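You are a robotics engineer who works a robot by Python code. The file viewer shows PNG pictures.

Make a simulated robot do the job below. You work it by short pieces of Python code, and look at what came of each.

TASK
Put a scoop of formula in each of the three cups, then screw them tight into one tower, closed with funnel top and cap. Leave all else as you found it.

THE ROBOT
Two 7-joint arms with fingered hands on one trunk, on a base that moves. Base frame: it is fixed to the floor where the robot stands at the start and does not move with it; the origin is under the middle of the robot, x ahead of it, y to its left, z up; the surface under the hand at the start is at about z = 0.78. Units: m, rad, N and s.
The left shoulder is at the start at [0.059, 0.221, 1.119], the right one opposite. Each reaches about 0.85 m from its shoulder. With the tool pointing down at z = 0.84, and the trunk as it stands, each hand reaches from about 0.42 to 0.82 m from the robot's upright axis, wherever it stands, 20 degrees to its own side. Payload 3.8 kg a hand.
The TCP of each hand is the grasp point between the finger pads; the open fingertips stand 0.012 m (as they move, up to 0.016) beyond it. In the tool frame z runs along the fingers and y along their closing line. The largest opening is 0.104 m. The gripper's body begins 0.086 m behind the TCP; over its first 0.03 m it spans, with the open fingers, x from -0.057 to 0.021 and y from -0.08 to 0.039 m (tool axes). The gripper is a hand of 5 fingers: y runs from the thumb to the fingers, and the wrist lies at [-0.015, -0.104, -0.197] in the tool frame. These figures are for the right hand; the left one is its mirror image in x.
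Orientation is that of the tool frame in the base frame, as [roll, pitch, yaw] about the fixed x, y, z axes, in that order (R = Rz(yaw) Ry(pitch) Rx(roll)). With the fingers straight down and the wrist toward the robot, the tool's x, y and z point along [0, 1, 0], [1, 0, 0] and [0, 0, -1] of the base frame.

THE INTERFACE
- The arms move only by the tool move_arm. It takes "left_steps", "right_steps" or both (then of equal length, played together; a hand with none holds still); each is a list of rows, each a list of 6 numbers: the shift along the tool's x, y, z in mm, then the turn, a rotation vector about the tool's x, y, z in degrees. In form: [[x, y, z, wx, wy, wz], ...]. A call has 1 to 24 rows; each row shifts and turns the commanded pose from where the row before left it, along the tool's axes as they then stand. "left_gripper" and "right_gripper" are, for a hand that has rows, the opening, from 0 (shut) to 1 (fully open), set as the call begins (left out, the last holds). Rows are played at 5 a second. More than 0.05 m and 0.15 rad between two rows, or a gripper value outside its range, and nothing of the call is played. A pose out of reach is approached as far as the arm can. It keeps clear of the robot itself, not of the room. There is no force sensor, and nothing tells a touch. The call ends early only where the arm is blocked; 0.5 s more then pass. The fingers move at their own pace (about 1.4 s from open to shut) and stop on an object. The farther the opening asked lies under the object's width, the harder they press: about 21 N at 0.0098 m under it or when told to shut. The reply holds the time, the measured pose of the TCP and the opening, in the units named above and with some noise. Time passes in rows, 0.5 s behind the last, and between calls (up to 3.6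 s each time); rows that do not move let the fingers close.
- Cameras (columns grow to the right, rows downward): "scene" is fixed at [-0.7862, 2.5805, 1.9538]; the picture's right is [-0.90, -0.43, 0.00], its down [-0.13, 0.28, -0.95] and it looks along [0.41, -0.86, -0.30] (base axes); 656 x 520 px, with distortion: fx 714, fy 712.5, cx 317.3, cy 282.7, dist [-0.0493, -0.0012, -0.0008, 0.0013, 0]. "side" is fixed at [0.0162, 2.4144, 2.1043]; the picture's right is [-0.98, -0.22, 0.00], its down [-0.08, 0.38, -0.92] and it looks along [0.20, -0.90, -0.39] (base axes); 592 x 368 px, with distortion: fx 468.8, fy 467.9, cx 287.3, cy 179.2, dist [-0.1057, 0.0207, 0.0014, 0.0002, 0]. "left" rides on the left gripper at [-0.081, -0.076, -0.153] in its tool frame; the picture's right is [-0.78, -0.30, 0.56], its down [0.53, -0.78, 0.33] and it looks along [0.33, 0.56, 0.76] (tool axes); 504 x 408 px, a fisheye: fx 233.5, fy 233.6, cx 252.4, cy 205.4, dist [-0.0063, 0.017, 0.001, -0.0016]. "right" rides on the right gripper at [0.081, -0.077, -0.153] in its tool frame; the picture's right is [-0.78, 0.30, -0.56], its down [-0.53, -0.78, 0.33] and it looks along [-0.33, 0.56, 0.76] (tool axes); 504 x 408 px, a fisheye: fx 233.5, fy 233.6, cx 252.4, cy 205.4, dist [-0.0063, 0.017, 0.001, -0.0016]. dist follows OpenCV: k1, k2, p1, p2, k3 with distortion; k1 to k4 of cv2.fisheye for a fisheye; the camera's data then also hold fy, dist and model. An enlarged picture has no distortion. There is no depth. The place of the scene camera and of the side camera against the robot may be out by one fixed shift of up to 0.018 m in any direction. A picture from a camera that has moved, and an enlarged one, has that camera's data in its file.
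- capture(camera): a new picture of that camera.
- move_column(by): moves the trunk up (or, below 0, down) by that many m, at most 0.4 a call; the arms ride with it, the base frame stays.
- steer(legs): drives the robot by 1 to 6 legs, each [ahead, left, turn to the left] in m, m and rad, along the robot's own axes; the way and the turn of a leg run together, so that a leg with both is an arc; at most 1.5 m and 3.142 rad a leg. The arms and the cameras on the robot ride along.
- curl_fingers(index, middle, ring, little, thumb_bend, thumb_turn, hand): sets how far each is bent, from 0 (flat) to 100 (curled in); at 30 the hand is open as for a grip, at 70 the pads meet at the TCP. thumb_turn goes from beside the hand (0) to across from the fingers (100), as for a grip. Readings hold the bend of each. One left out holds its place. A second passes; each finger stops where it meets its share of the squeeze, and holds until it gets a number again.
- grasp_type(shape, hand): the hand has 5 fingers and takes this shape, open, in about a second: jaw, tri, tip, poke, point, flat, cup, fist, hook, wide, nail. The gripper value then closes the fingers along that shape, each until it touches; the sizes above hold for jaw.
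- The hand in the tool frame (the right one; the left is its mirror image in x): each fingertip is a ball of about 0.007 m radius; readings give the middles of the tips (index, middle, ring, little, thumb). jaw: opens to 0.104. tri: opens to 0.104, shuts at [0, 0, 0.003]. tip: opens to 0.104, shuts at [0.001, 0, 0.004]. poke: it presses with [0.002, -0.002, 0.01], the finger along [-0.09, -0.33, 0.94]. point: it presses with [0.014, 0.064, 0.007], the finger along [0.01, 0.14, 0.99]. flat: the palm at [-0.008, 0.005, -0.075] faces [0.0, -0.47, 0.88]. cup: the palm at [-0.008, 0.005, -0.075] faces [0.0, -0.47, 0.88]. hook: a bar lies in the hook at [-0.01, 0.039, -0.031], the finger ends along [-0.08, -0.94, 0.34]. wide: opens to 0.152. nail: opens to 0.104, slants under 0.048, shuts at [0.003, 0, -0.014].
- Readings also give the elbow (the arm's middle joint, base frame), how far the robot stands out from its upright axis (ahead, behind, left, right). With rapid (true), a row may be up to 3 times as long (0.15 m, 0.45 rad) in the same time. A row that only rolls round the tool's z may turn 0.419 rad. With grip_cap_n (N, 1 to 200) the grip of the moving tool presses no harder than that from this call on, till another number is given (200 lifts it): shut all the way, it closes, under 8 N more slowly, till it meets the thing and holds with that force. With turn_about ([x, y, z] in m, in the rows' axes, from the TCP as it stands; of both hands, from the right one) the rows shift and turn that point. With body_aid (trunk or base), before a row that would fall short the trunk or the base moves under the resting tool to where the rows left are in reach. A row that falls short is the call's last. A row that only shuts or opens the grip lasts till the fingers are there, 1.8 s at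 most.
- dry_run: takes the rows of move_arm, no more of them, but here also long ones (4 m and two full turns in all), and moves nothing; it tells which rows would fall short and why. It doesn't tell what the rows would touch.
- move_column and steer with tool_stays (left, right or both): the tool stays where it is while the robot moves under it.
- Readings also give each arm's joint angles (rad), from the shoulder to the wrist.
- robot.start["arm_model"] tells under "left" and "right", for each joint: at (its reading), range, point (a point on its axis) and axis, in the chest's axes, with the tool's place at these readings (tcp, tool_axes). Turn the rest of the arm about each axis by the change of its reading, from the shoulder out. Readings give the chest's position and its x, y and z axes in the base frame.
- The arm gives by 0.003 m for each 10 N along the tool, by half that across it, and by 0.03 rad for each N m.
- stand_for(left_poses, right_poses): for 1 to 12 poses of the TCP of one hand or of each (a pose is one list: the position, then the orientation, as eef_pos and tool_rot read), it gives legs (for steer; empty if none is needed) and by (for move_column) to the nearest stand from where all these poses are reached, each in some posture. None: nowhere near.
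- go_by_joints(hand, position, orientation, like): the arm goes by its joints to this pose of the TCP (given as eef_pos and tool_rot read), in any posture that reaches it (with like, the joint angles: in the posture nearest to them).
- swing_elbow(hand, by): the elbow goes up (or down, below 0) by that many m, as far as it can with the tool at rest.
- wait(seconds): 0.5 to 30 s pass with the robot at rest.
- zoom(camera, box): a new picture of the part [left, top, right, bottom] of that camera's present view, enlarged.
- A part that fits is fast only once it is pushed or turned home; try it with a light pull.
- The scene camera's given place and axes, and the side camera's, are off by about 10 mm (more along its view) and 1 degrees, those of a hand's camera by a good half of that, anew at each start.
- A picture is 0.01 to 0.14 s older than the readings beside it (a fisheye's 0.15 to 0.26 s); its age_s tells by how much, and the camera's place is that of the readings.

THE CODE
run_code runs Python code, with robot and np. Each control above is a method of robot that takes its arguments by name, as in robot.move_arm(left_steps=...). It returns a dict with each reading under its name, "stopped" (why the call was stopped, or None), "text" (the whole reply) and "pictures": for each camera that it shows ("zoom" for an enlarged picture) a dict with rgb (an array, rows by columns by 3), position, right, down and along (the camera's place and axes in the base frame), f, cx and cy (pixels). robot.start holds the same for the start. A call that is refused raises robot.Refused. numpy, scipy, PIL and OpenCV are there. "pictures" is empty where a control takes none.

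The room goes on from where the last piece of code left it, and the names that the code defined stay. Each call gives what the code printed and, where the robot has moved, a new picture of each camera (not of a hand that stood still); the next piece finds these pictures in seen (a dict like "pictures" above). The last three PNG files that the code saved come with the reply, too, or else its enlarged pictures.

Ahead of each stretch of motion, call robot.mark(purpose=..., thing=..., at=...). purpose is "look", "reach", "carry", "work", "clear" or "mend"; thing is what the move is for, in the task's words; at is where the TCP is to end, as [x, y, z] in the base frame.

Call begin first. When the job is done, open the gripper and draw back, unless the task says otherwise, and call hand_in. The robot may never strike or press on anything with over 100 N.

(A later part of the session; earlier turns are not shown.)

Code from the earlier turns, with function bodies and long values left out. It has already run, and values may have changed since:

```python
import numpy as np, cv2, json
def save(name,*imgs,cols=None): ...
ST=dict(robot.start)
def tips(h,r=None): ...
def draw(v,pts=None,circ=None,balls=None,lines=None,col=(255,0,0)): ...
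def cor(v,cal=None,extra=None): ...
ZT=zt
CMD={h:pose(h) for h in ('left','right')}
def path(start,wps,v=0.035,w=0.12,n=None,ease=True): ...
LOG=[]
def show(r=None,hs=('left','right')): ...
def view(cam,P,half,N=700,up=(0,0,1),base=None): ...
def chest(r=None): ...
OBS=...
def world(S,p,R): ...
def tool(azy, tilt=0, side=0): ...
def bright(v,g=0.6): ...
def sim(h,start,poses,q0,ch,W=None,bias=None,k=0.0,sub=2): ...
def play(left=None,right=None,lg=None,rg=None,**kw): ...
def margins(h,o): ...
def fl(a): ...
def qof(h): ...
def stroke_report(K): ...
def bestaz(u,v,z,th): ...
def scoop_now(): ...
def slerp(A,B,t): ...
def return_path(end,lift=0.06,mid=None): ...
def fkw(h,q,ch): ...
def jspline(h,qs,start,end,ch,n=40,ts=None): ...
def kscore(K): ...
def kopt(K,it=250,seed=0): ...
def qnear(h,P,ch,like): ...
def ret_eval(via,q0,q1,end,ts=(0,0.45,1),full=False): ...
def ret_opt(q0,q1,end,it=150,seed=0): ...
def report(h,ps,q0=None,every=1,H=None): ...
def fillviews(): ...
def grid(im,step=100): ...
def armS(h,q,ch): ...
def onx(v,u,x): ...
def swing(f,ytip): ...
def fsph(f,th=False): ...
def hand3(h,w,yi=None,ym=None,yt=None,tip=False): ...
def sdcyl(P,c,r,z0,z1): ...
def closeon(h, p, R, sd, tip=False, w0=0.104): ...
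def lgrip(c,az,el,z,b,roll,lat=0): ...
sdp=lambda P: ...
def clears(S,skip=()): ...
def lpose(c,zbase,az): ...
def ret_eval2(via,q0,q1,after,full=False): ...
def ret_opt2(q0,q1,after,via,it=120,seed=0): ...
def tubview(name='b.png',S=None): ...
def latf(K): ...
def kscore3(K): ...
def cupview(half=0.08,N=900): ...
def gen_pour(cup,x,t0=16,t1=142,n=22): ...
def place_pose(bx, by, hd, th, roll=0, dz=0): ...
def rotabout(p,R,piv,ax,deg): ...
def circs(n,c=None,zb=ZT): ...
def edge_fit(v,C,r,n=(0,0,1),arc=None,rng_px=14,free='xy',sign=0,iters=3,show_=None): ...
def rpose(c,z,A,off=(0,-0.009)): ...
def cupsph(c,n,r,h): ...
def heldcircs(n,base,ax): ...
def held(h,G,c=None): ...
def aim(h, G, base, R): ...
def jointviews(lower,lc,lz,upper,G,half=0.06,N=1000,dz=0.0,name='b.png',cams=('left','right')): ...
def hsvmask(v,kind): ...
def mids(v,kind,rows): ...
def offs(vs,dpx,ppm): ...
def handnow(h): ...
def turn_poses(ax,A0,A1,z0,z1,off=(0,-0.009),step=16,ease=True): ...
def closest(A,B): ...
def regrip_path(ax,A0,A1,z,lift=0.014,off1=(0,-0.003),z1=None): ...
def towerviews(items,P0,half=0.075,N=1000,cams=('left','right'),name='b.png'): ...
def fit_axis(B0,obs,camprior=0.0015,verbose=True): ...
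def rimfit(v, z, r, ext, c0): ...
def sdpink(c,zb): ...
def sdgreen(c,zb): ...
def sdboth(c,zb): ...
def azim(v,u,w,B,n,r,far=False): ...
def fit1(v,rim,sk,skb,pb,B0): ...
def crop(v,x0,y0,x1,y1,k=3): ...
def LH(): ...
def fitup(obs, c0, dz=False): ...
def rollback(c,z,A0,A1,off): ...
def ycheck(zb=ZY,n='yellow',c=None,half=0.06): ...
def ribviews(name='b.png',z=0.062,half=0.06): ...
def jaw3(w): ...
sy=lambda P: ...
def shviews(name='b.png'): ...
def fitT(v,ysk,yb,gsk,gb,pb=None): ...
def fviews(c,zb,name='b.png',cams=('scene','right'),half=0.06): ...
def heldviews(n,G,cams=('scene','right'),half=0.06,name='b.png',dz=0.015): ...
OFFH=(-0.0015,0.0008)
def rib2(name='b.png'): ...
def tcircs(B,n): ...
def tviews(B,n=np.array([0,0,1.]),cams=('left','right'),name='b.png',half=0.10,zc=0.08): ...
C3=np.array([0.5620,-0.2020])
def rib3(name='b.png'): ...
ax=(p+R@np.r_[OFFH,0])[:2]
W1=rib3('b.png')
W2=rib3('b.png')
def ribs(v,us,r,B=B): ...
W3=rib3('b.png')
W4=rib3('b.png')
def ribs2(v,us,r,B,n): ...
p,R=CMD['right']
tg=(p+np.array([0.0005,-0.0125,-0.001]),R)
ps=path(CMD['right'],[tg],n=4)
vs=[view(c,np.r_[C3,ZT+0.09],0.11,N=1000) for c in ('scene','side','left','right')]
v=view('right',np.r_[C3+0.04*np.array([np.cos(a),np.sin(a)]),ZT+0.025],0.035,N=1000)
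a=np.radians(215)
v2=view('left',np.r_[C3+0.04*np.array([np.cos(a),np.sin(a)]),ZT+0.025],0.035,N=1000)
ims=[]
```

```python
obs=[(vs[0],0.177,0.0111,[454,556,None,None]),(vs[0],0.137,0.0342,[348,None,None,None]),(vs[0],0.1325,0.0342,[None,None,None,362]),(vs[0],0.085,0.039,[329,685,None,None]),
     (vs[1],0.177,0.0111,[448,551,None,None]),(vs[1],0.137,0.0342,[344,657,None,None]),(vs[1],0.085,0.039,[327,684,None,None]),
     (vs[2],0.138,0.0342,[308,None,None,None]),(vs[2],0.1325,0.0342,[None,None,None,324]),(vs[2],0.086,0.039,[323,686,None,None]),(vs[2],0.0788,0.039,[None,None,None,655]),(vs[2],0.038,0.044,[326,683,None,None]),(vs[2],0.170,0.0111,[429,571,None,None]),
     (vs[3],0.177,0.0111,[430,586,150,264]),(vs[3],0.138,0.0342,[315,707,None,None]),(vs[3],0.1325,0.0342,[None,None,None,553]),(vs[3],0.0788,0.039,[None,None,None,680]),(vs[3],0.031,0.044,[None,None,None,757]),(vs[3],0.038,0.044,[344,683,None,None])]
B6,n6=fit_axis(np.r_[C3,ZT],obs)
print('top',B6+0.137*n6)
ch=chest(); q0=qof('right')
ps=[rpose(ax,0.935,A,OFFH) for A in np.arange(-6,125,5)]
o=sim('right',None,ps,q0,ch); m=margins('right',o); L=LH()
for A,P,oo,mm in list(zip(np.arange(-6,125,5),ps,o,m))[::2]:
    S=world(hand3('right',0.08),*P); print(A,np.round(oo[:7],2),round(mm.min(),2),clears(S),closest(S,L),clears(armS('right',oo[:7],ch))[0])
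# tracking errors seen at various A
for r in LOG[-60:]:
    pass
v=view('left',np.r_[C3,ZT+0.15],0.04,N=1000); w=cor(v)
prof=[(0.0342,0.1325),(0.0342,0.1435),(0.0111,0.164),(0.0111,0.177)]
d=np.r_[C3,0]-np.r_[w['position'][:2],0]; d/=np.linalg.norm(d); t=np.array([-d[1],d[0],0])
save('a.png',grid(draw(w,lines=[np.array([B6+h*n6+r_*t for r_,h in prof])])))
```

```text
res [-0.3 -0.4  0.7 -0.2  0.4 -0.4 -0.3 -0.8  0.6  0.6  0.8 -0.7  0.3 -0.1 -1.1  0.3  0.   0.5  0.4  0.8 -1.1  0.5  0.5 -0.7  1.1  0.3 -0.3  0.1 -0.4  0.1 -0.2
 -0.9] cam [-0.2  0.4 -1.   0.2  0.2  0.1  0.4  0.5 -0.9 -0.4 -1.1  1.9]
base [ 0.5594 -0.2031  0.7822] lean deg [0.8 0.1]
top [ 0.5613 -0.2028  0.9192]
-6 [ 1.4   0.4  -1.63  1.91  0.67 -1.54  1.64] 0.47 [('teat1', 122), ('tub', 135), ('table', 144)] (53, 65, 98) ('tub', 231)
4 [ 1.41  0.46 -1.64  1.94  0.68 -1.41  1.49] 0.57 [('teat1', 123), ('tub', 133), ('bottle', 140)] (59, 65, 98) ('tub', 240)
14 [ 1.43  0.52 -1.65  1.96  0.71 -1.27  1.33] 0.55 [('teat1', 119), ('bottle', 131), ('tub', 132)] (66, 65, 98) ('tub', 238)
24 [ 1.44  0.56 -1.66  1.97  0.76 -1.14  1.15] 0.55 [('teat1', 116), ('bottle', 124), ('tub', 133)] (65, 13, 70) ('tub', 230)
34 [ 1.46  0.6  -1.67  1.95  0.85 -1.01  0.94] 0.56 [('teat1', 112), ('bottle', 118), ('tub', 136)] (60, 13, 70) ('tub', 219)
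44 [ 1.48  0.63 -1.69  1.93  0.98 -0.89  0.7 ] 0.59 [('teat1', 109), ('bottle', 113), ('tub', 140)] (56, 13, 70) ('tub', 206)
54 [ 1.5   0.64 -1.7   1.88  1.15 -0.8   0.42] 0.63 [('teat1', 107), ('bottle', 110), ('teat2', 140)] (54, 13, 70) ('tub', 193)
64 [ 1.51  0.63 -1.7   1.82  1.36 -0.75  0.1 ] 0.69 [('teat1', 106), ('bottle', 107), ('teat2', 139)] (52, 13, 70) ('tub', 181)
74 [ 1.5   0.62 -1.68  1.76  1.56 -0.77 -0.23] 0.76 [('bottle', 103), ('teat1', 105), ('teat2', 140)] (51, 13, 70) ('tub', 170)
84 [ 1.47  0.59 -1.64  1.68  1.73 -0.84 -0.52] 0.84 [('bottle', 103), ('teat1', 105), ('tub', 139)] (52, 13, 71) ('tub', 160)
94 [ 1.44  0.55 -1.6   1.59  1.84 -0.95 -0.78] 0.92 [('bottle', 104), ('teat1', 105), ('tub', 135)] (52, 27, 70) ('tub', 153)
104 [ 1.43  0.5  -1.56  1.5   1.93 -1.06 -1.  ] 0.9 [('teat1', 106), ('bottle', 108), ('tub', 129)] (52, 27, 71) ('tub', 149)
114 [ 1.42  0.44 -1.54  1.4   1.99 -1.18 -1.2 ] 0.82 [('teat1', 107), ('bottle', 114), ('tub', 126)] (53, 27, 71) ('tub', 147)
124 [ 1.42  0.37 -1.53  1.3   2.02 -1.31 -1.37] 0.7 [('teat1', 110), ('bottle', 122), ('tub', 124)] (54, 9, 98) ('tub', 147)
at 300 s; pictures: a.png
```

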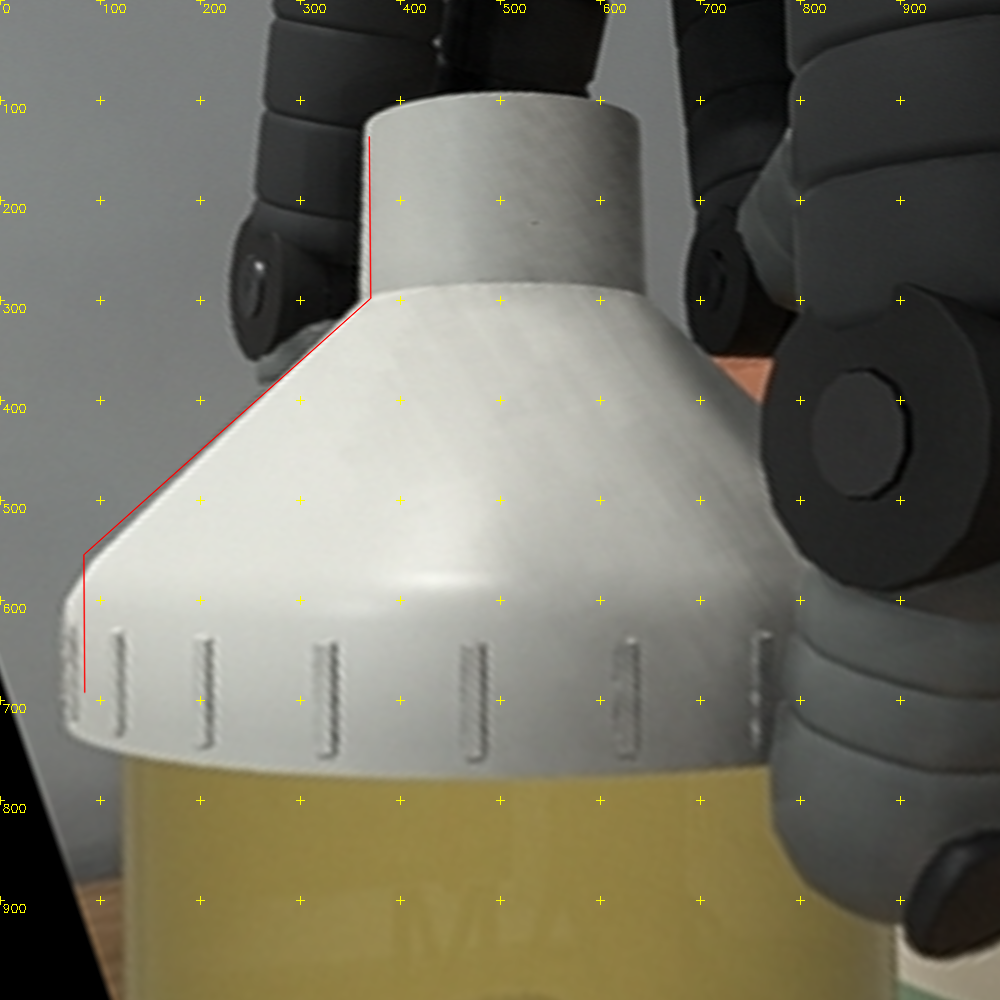

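```python
ax=np.array([0.5606,-0.1987]); OFC=(-0.0015,0.0)
p,R=CMD['right']; pe,Re=rpose(ax,0.946,85,OFC)
robot.mark(purpose='reach',thing='funnel top (grip anew on its cone)',at=[float(x) for x in rpose(ax,0.933,85,OFC)[0]])
a=[(p,R),(p,R),(p+(pe-p)*np.array([0.6,0.6,0.4]),tool(1)),(pe,tool(9))]
r=play(right=a,rg=0.78)
b=[(pe,tool(A)) for A in (27,47,67,80)]+[(pe-[0,0,0.003],tool(85))]+[rpose(ax,z,85,OFC) for z in (0.939,0.935,0.933)]
r=play(right=b,rg=0.39); show()
print(tips('left')); print(tips('right'))
vs=[view(c,np.r_[C3,ZT+0.13],0.075,N=1000) for c in ('scene','side','left','right')]
save('a.png',*[grid(bright(v,0.85)['rgb'].copy()) for v in vs[:2]])
save('b.png',*[grid(bright(v,0.85)['rgb'].copy()) for v in vs[2:]])
```

```text
t 304.0 stopped None chest [0.0971, -0.2084, 1.232]
left [ 0.5624 -0.2003  0.802 ] err mm [-0.7 -1.3  0.5] deg [-0.1  0.2  0.3] w 0.0787 bend [41.0, 44.0, 100.0, 100.0, 37.0, 99.0] q [0.185, 0.649, -0.888, 1.747, -0.634, -0.291, 2.309] elbow [0.1952, 0.1681, 0.9857]
right [ 0.5606 -0.1998  0.9382] err mm [ 1.5 -1.2  5.2] deg [-0.2 -0.3 -0.1] w 0.0443 bend [54.0, 53.0, 95.0, 96.0, 51.0, 100.0] q [1.471, 0.59, -1.632, 1.669, 1.742, -0.855, -0.555] elbow [0.3838, -0.5733, 1.1869]
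[[ 0.6065 -0.1987  0.8125]
 [ 0.6022 -0.1895  0.7986]
 [ 0.5399 -0.1344  0.8165]
 [ 0.5384 -0.1241  0.809 ]
 [ 0.517  -0.2135  0.7916]]
[[ 0.5557 -0.172   0.9343]
 [ 0.5718 -0.1719  0.9342]
 [ 0.5845 -0.2086  0.9938]
 [ 0.5952 -0.2104  1.0001]
 [ 0.5585 -0.2297  0.9363]]
at 304 s; pictures: scene, right, side, a.png, b.png
```

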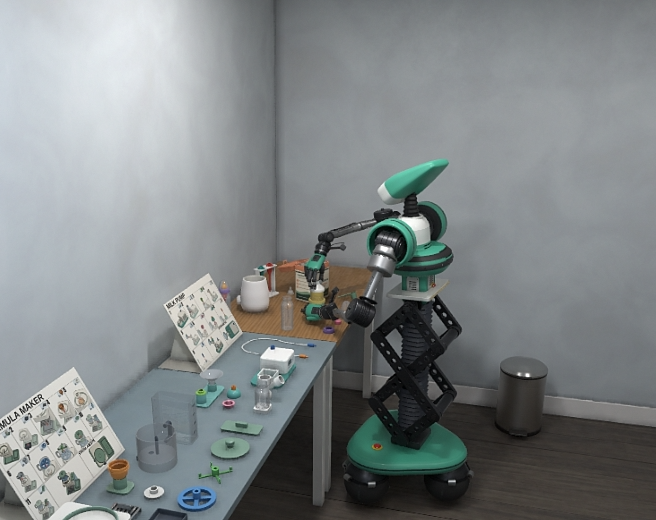

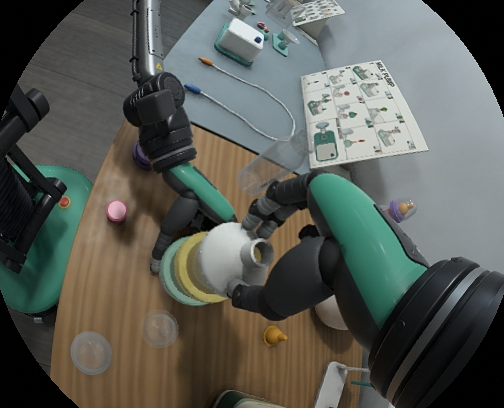

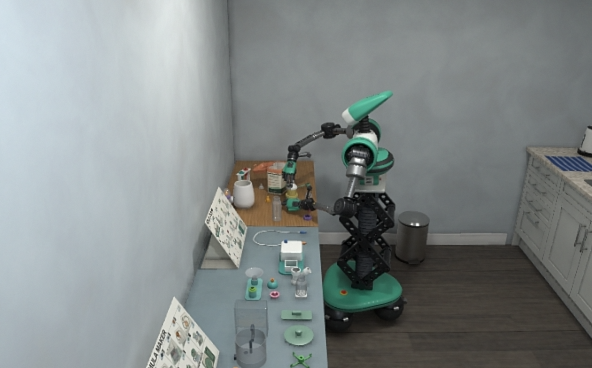

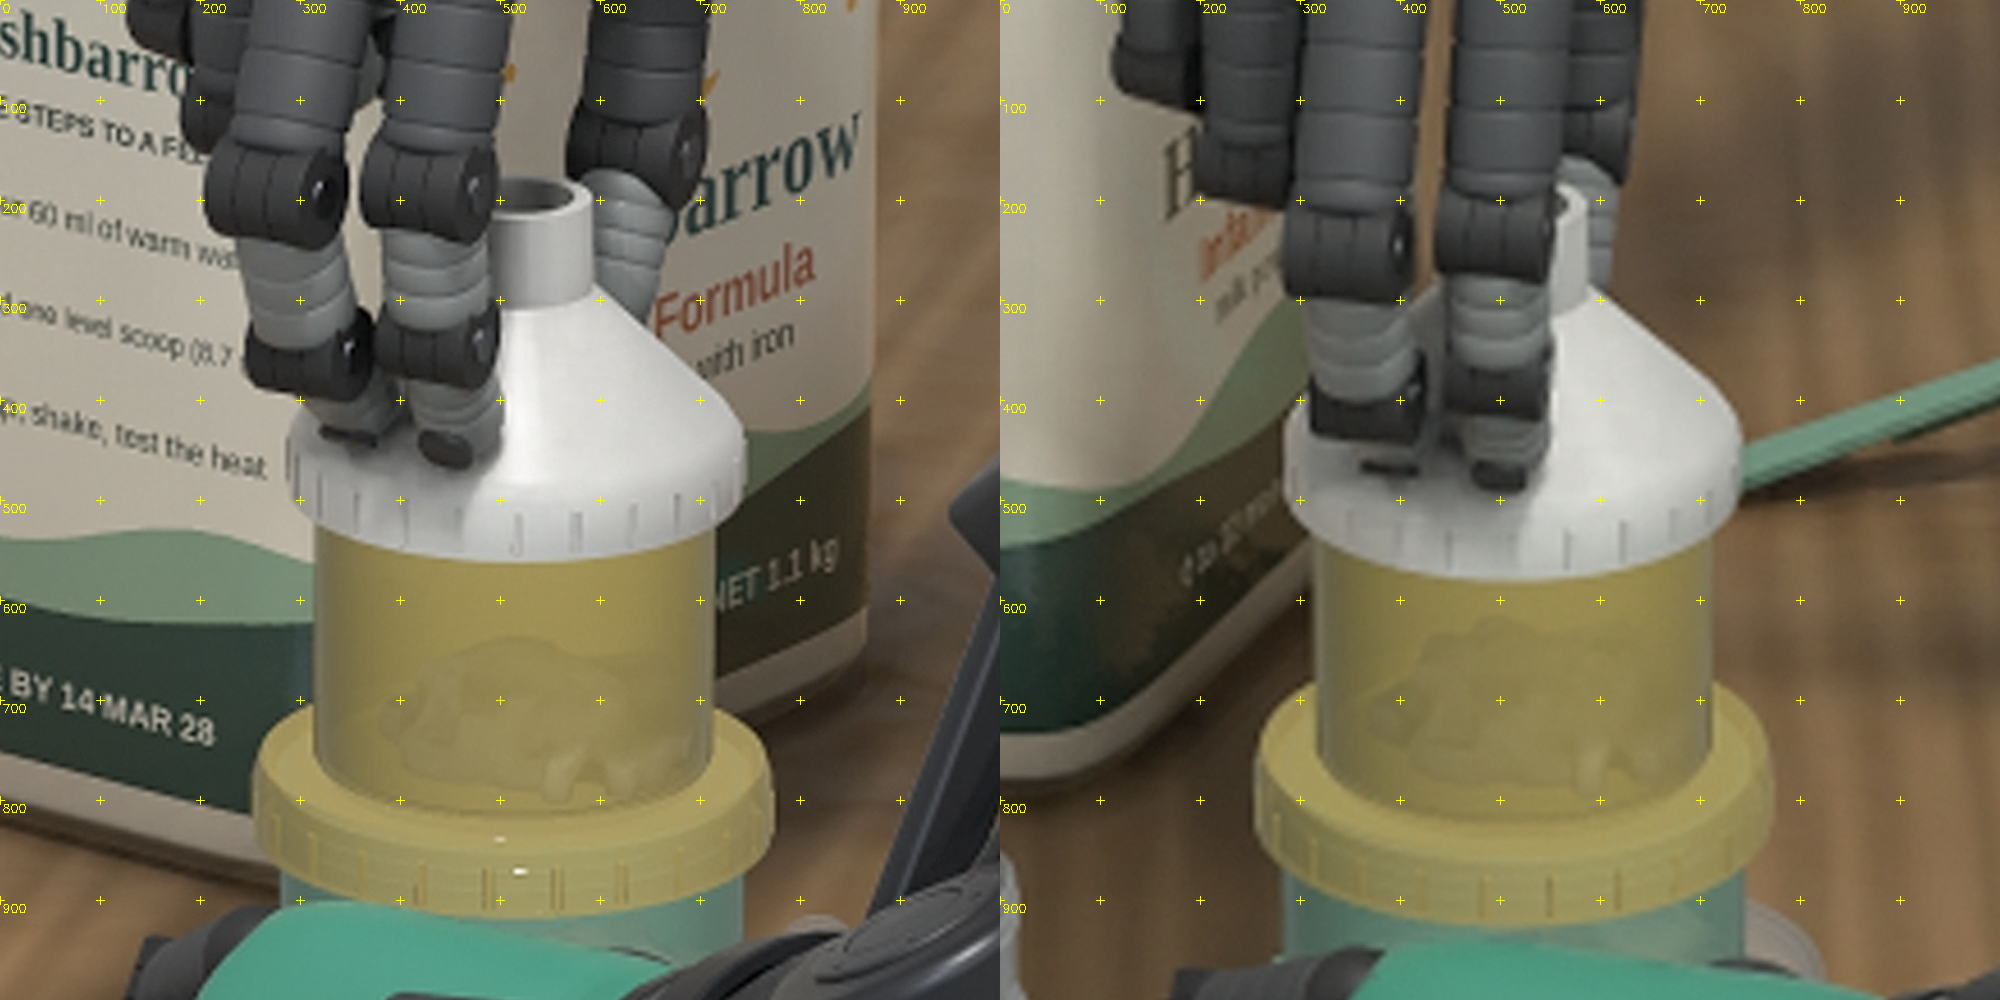

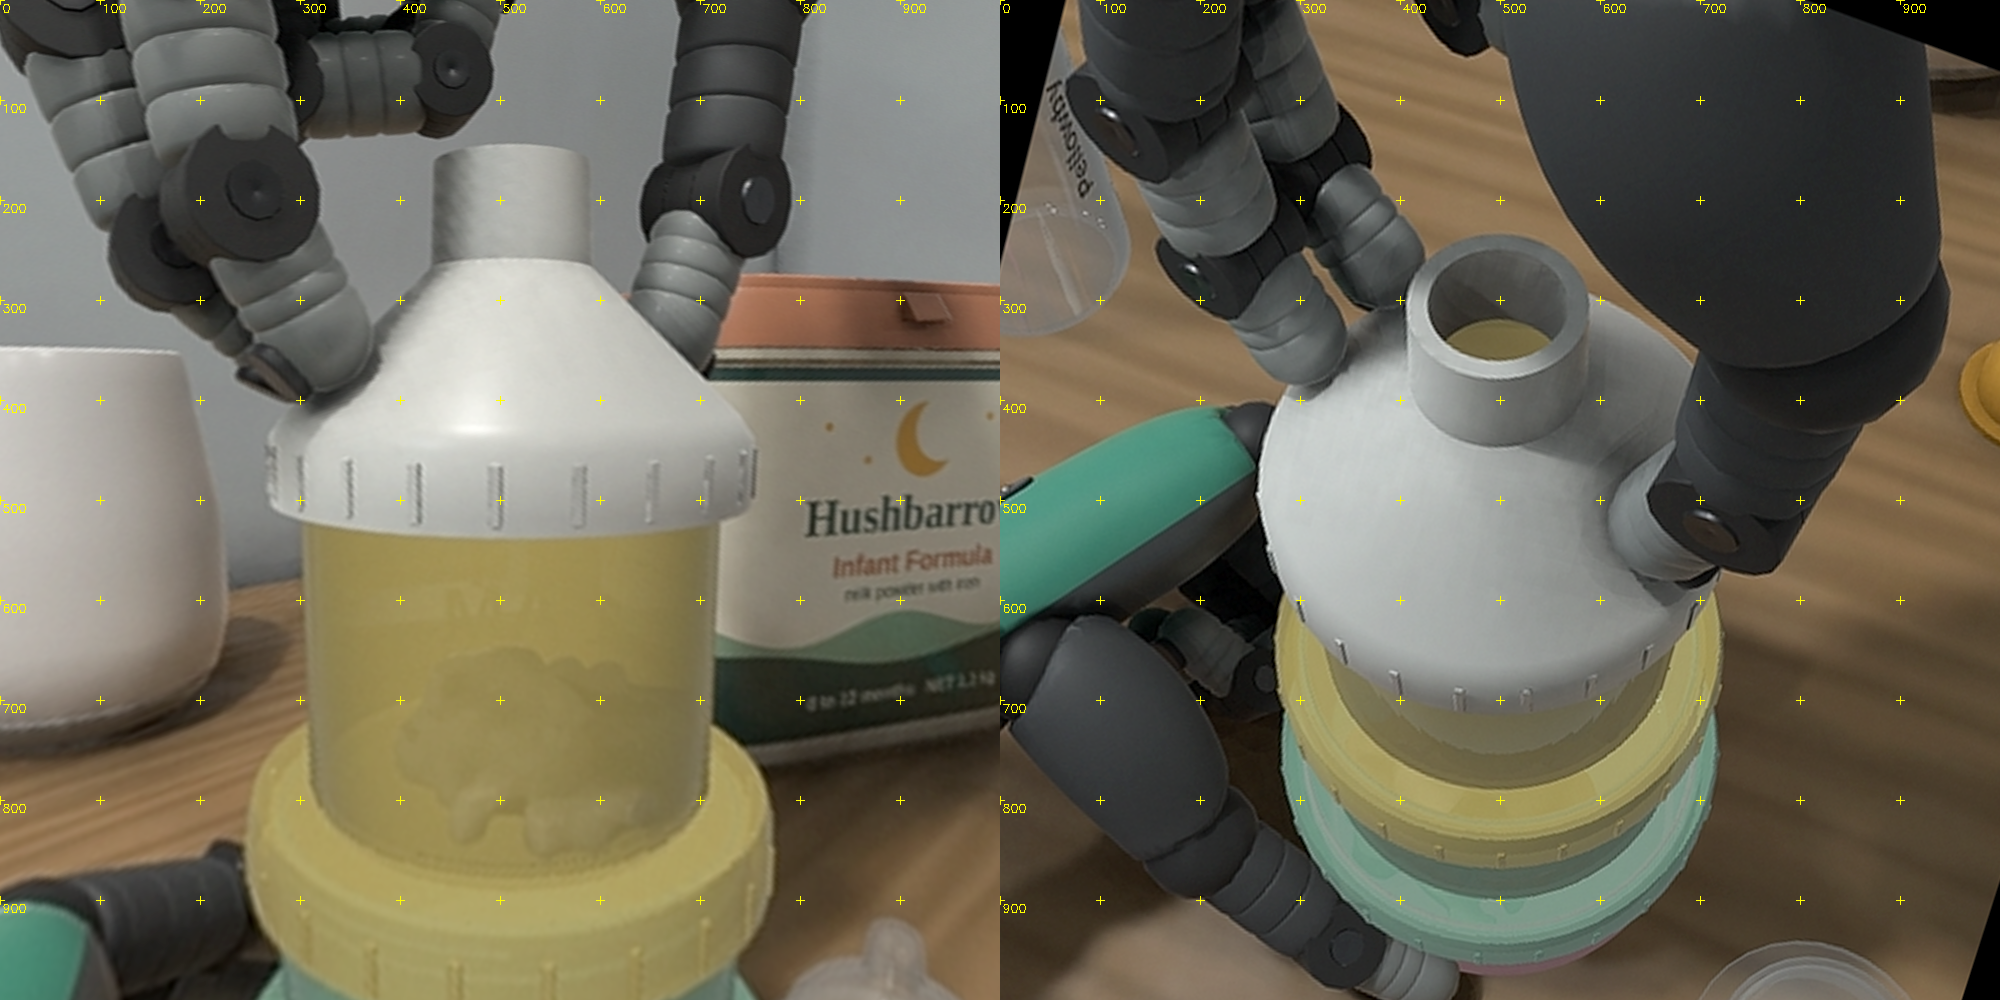

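```python
X0=rib3('a.png')
ps=turn_poses(ax,85,70,0.933,0.923,OFC,step=4)
robot.mark(purpose='work',thing='funnel top (screw tight)',at=[float(x) for x in ps[-1][0]])
r=play(right=ps); show()
print(tips('left')); print(tips('right'))
X1=rib3('b.png')
```

```text
t 305.5 stopped None chest [0.0965, -0.2101, 1.2291]
left [ 0.5616 -0.1998  0.8003] err mm [-1.5 -0.8 -1.2] deg [-0.   0.2  0.1] w 0.0797 bend [41.0, 44.0, 100.0, 100.0, 36.0, 99.0] q [0.194, 0.658, -0.895, 1.752, -0.623, -0.293, 2.306] elbow [0.1954, 0.1686, 0.9867]
right [ 0.5603 -0.1998  0.9372] err mm [ 1.1 -1.6 14.2] deg [-0.2 -0.5  0.5] w 0.0428 bend [55.0, 53.0, 100.0, 100.0, 52.0, 100.0] q [1.538, 0.623, -1.721, 1.78, 1.508, -0.742, -0.11] elbow [0.3847, -0.5843, 1.1996]
[[ 0.6057 -0.1984  0.8108]
 [ 0.6018 -0.1888  0.7958]
 [ 0.5393 -0.1339  0.8149]
 [ 0.5379 -0.1235  0.8075]
 [ 0.5161 -0.2128  0.7899]]
[[ 0.5603 -0.173   0.9336]
 [ 0.5773 -0.1748  0.9328]
 [ 0.5813 -0.2128  1.0004]
 [ 0.5922 -0.2186  1.0054]
 [ 0.5562 -0.2305  0.9351]]
at 306 s; pictures: scene, right, side, a.png, b.png
```

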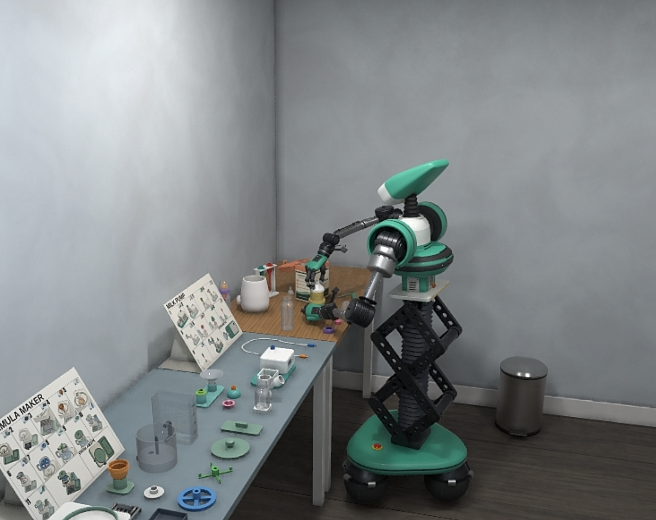

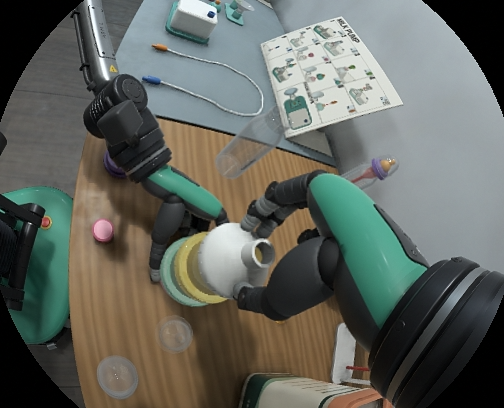

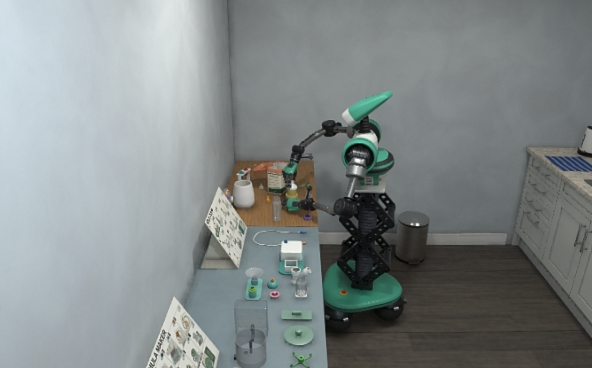

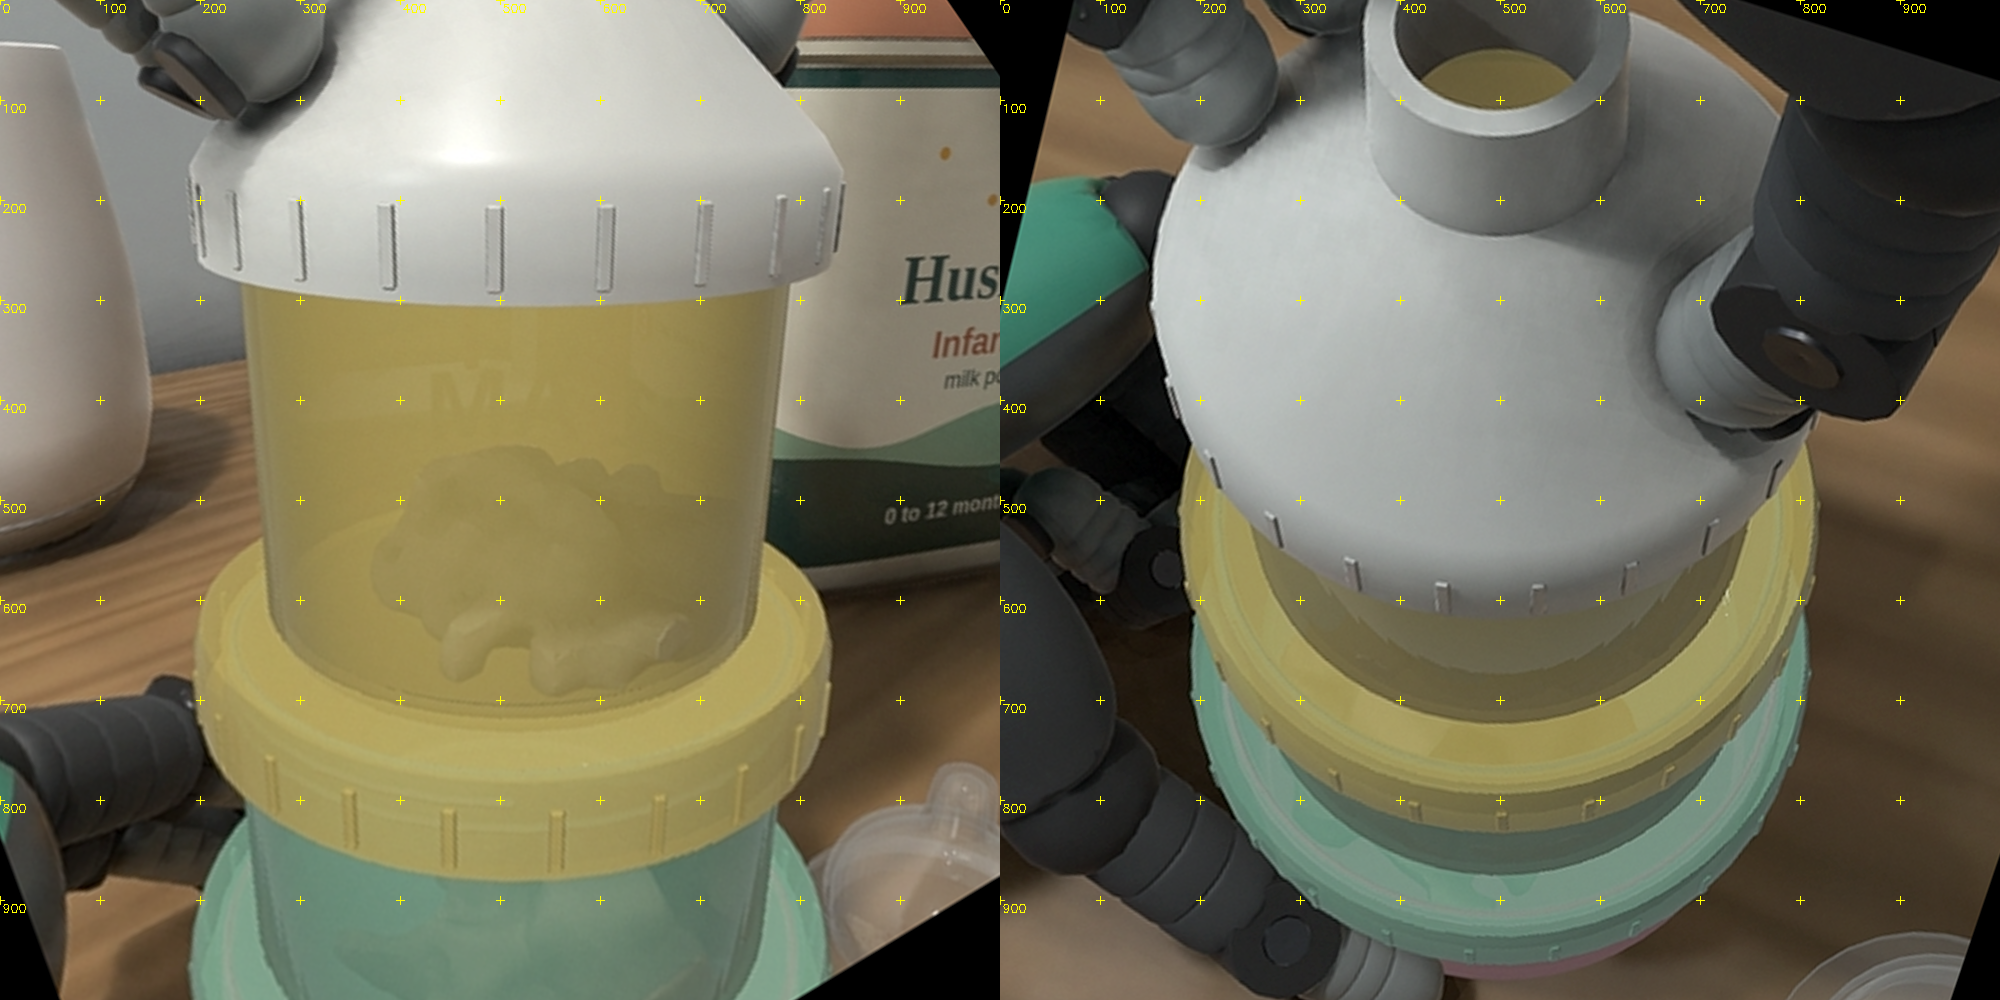

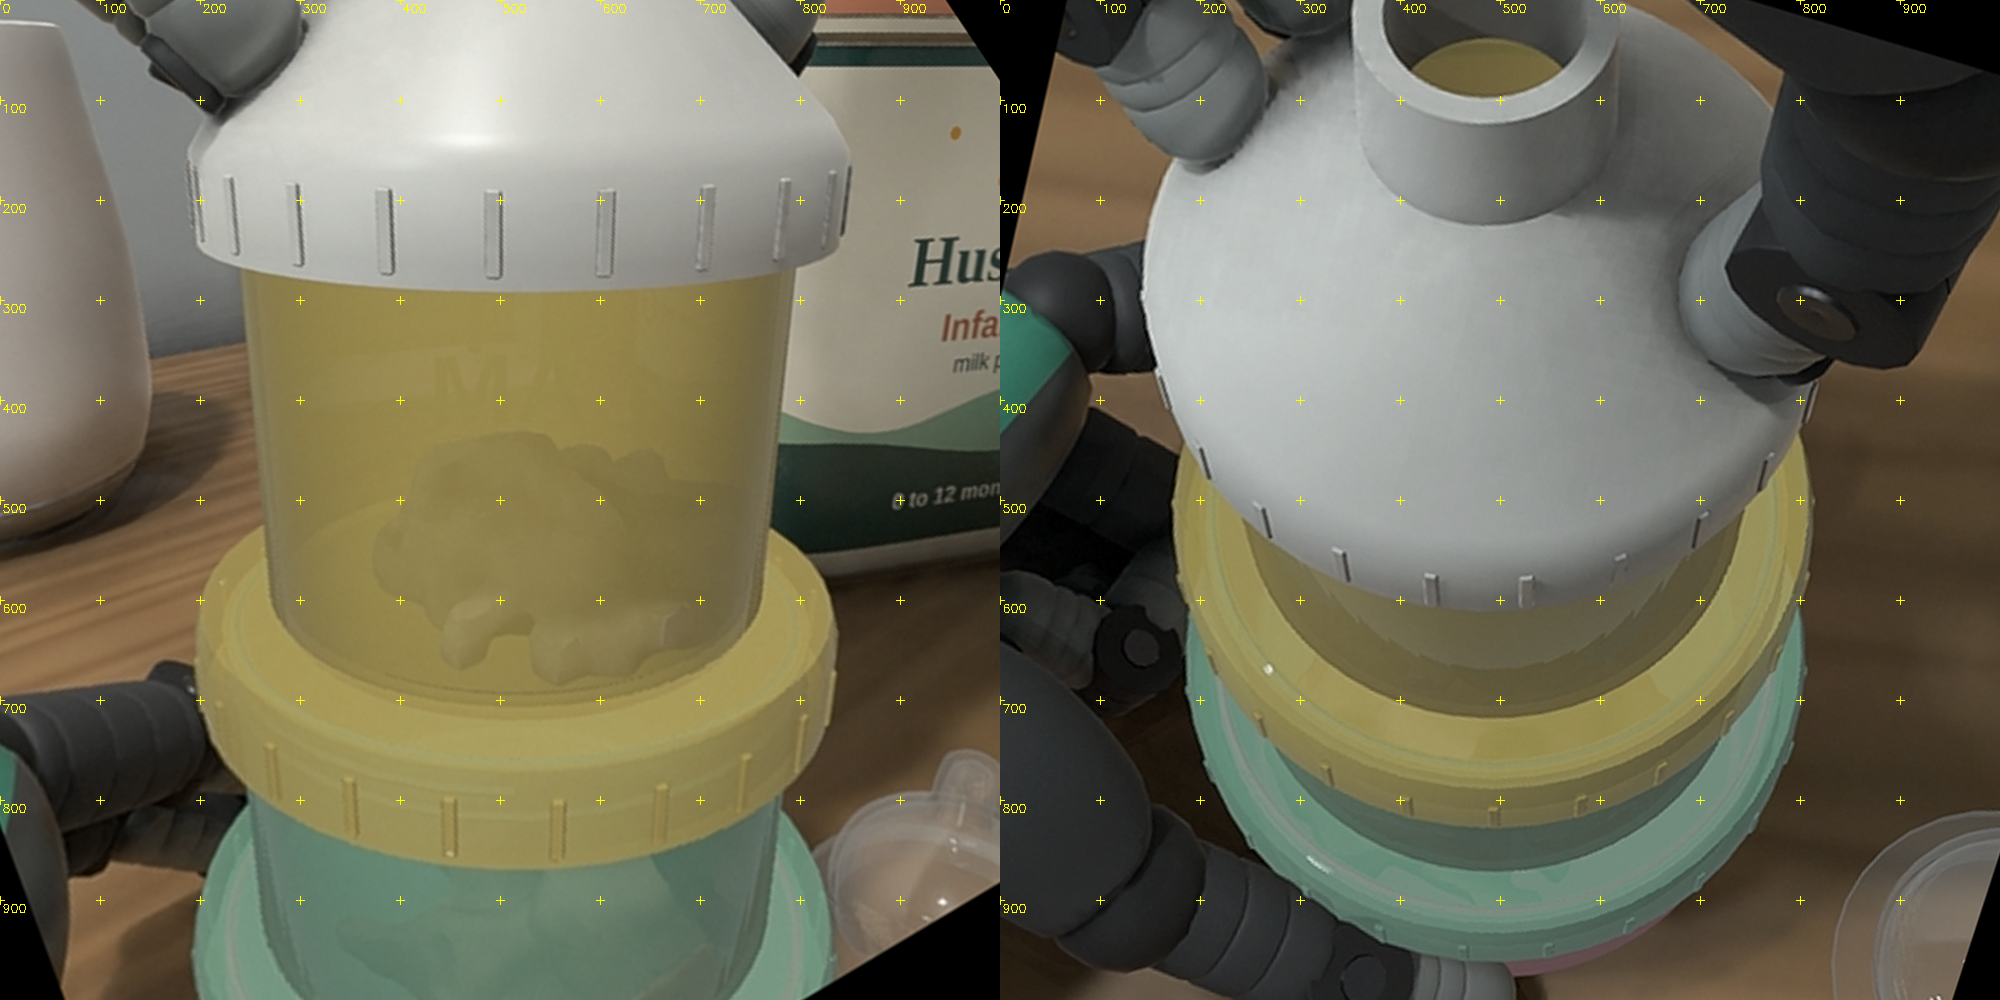

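```python
print(np.array(ST['right_fingertips']))
ps=turn_poses(ax,70,56,0.923,0.923,OFC,step=4)
robot.mark(purpose='work',thing='funnel top (screw tight)',at=[float(x) for x in ps[-1][0]])
r=play(right=ps); show()
print(tips('left')); print(tips('right')); print(np.array(ST['right_fingertips']))
X2=rib3('b.png')
```

```text
[[ 0.009   0.0253  0.0035]
 [-0.0076  0.0292  0.0045]
 [-0.0247 -0.0053 -0.063 ]
 [-0.037  -0.0071 -0.0679]
 [-0.0064 -0.0303  0.0022]]
t 307.0 stopped None chest [0.0968, -0.2101, 1.2291]
left [ 0.5615 -0.1999  0.8004] err mm [-1.6 -0.9 -1.1] deg [-0.   0.2  0.1] w 0.0797 bend [41.0, 44.0, 100.0, 100.0, 36.0, 99.0] q [0.194, 0.66, -0.895, 1.754, -0.621, -0.293, 2.306] elbow [0.1952, 0.1689, 0.9848]
right [ 0.5621 -0.2004  0.9353] err mm [ 2.7 -2.5 12.3] deg [-0.2 -0.4  0.6] w 0.043 bend [54.0, 53.0, 100.0, 100.0, 52.0, 100.0] q [1.545, 0.634, -1.738, 1.861, 1.22, -0.761, 0.342] elbow [0.38, -0.5865, 1.201]
[[ 0.6056 -0.1986  0.8109]
 [ 0.6017 -0.1889  0.7959]
 [ 0.5392 -0.134   0.815 ]
 [ 0.5378 -0.1236  0.8076]
 [ 0.5155 -0.2131  0.791 ]]
[[ 0.569  -0.1725  0.9316]
 [ 0.5869 -0.181   0.9323]
 [ 0.5793 -0.2182  0.9985]
 [ 0.5893 -0.2255  1.0056]
 [ 0.5549 -0.2289  0.9347]]
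[[ 0.0097  0.0271  0.0037]
 [-0.01    0.0299  0.0031]
 [-0.0247 -0.0053 -0.063 ]
 [-0.0371 -0.0058 -0.07  ]
 [-0.0097 -0.0277  0.0006]]
at 307 s; pictures: scene, right, side, b.png
```

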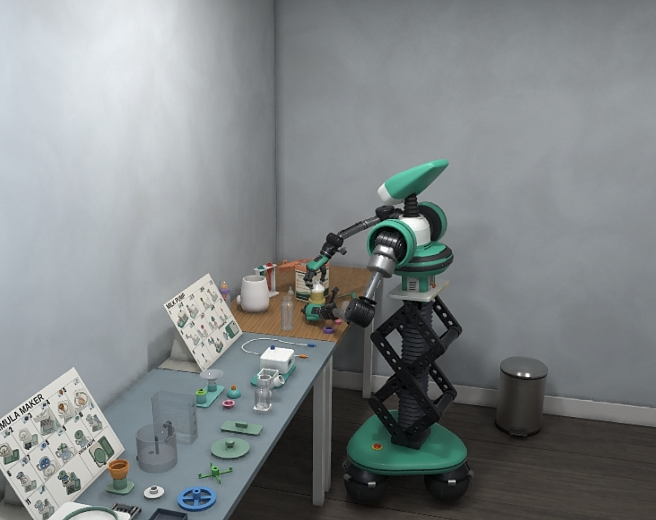

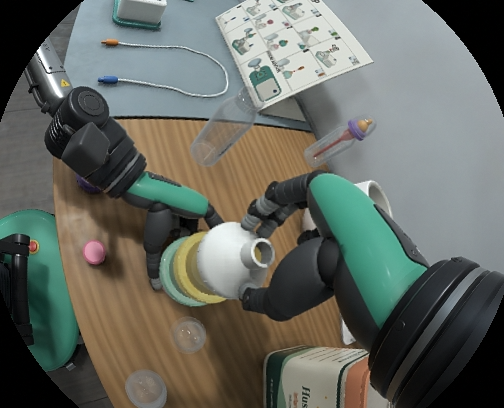

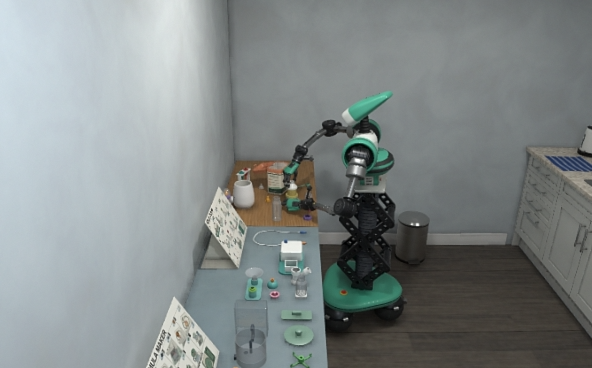

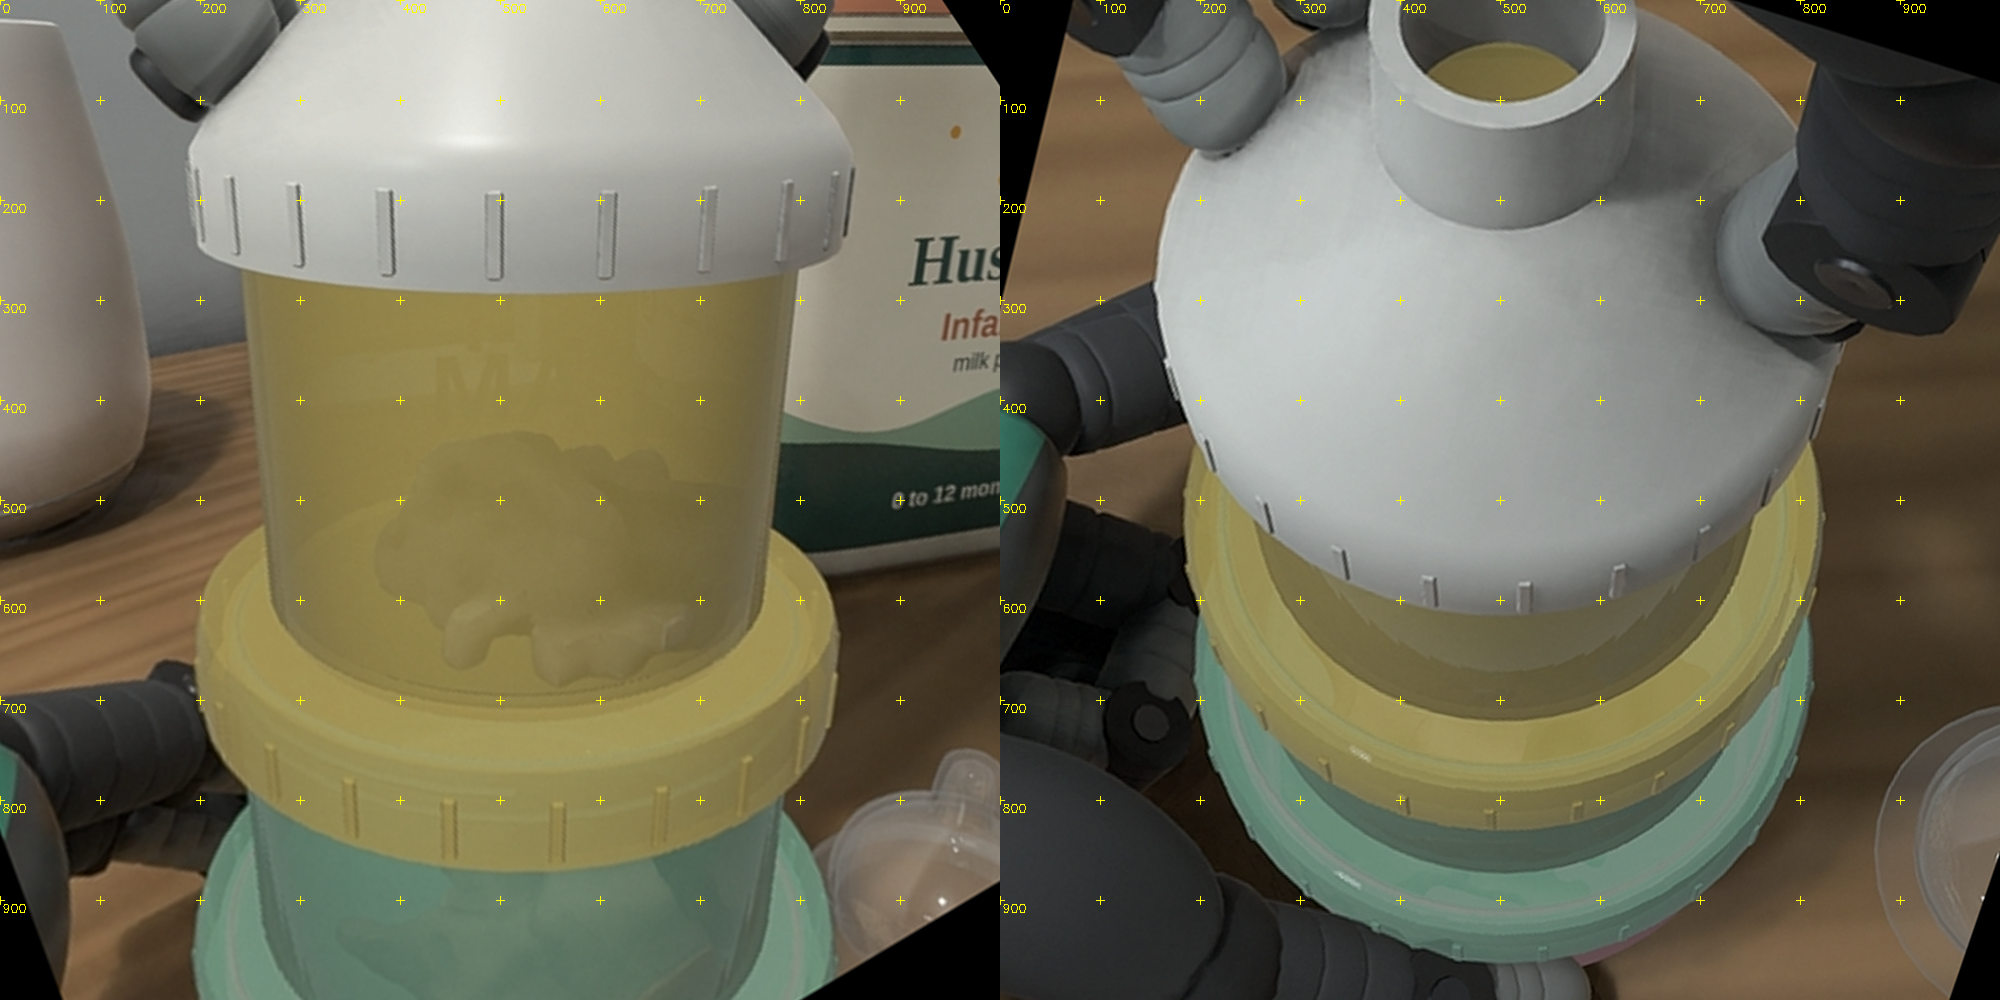

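```python
pe,Re=rpose(ax,0.9215,98,OFFH)
robot.mark(purpose='reach',thing='funnel top (grip its ribbed skirt)',at=[float(x) for x in pe])
r=play(right=[rpose(ax,0.931,61,OFC),rpose(ax,0.939,68,OFC)])
p=CMD['right'][0]
b=[(p+[0,0,0.001],tool(74)),(p+[0,0,0.001],tool(84)),(p+(pe-p)*0.2,tool(91)),(p+(pe-p)*0.55,tool(96)),(p+(pe-p)*0.87,tool(98)),(pe,Re)]
r=play(right=b,rg=0.76); show()
print(tips('right'))
vs=[view(c,np.r_[C3,ZT+0.13],0.075,N=1000) for c in ('left','right')]
save('b.png',*[grid(bright(v,0.85)['rgb'].copy()) for v in vs])
```

```text
t 309.6 stopped None chest [0.0976, -0.2116, 1.231]
left [ 0.5624 -0.2007  0.8008] err mm [-0.7 -1.7 -0.7] deg [-0.1  0.   0.3] w 0.0791 bend [42.0, 44.0, 100.0, 100.0, 36.0, 99.0] q [0.18, 0.648, -0.883, 1.747, -0.641, -0.288, 2.309] elbow [0.1925, 0.1648, 0.9857]
right [ 0.5591 -0.2025  0.9205] err mm [-0.1 -2.8 -1. ] deg [-0.1 -0.1 -0.1] w 0.0792 bend [40.0, 40.0, 96.0, 96.0, 39.0, 99.0] q [1.429, 0.534, -1.616, 1.543, 1.894, -0.958, -0.901] elbow [0.3917, -0.5618, 1.1709]
[[ 0.543  -0.158   0.9163]
 [ 0.5622 -0.1555  0.9175]
 [ 0.5849 -0.2049  0.9775]
 [ 0.5964 -0.2058  0.9829]
 [ 0.5653 -0.25    0.9177]]
at 310 s; pictures: scene, right, side, b.png
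```

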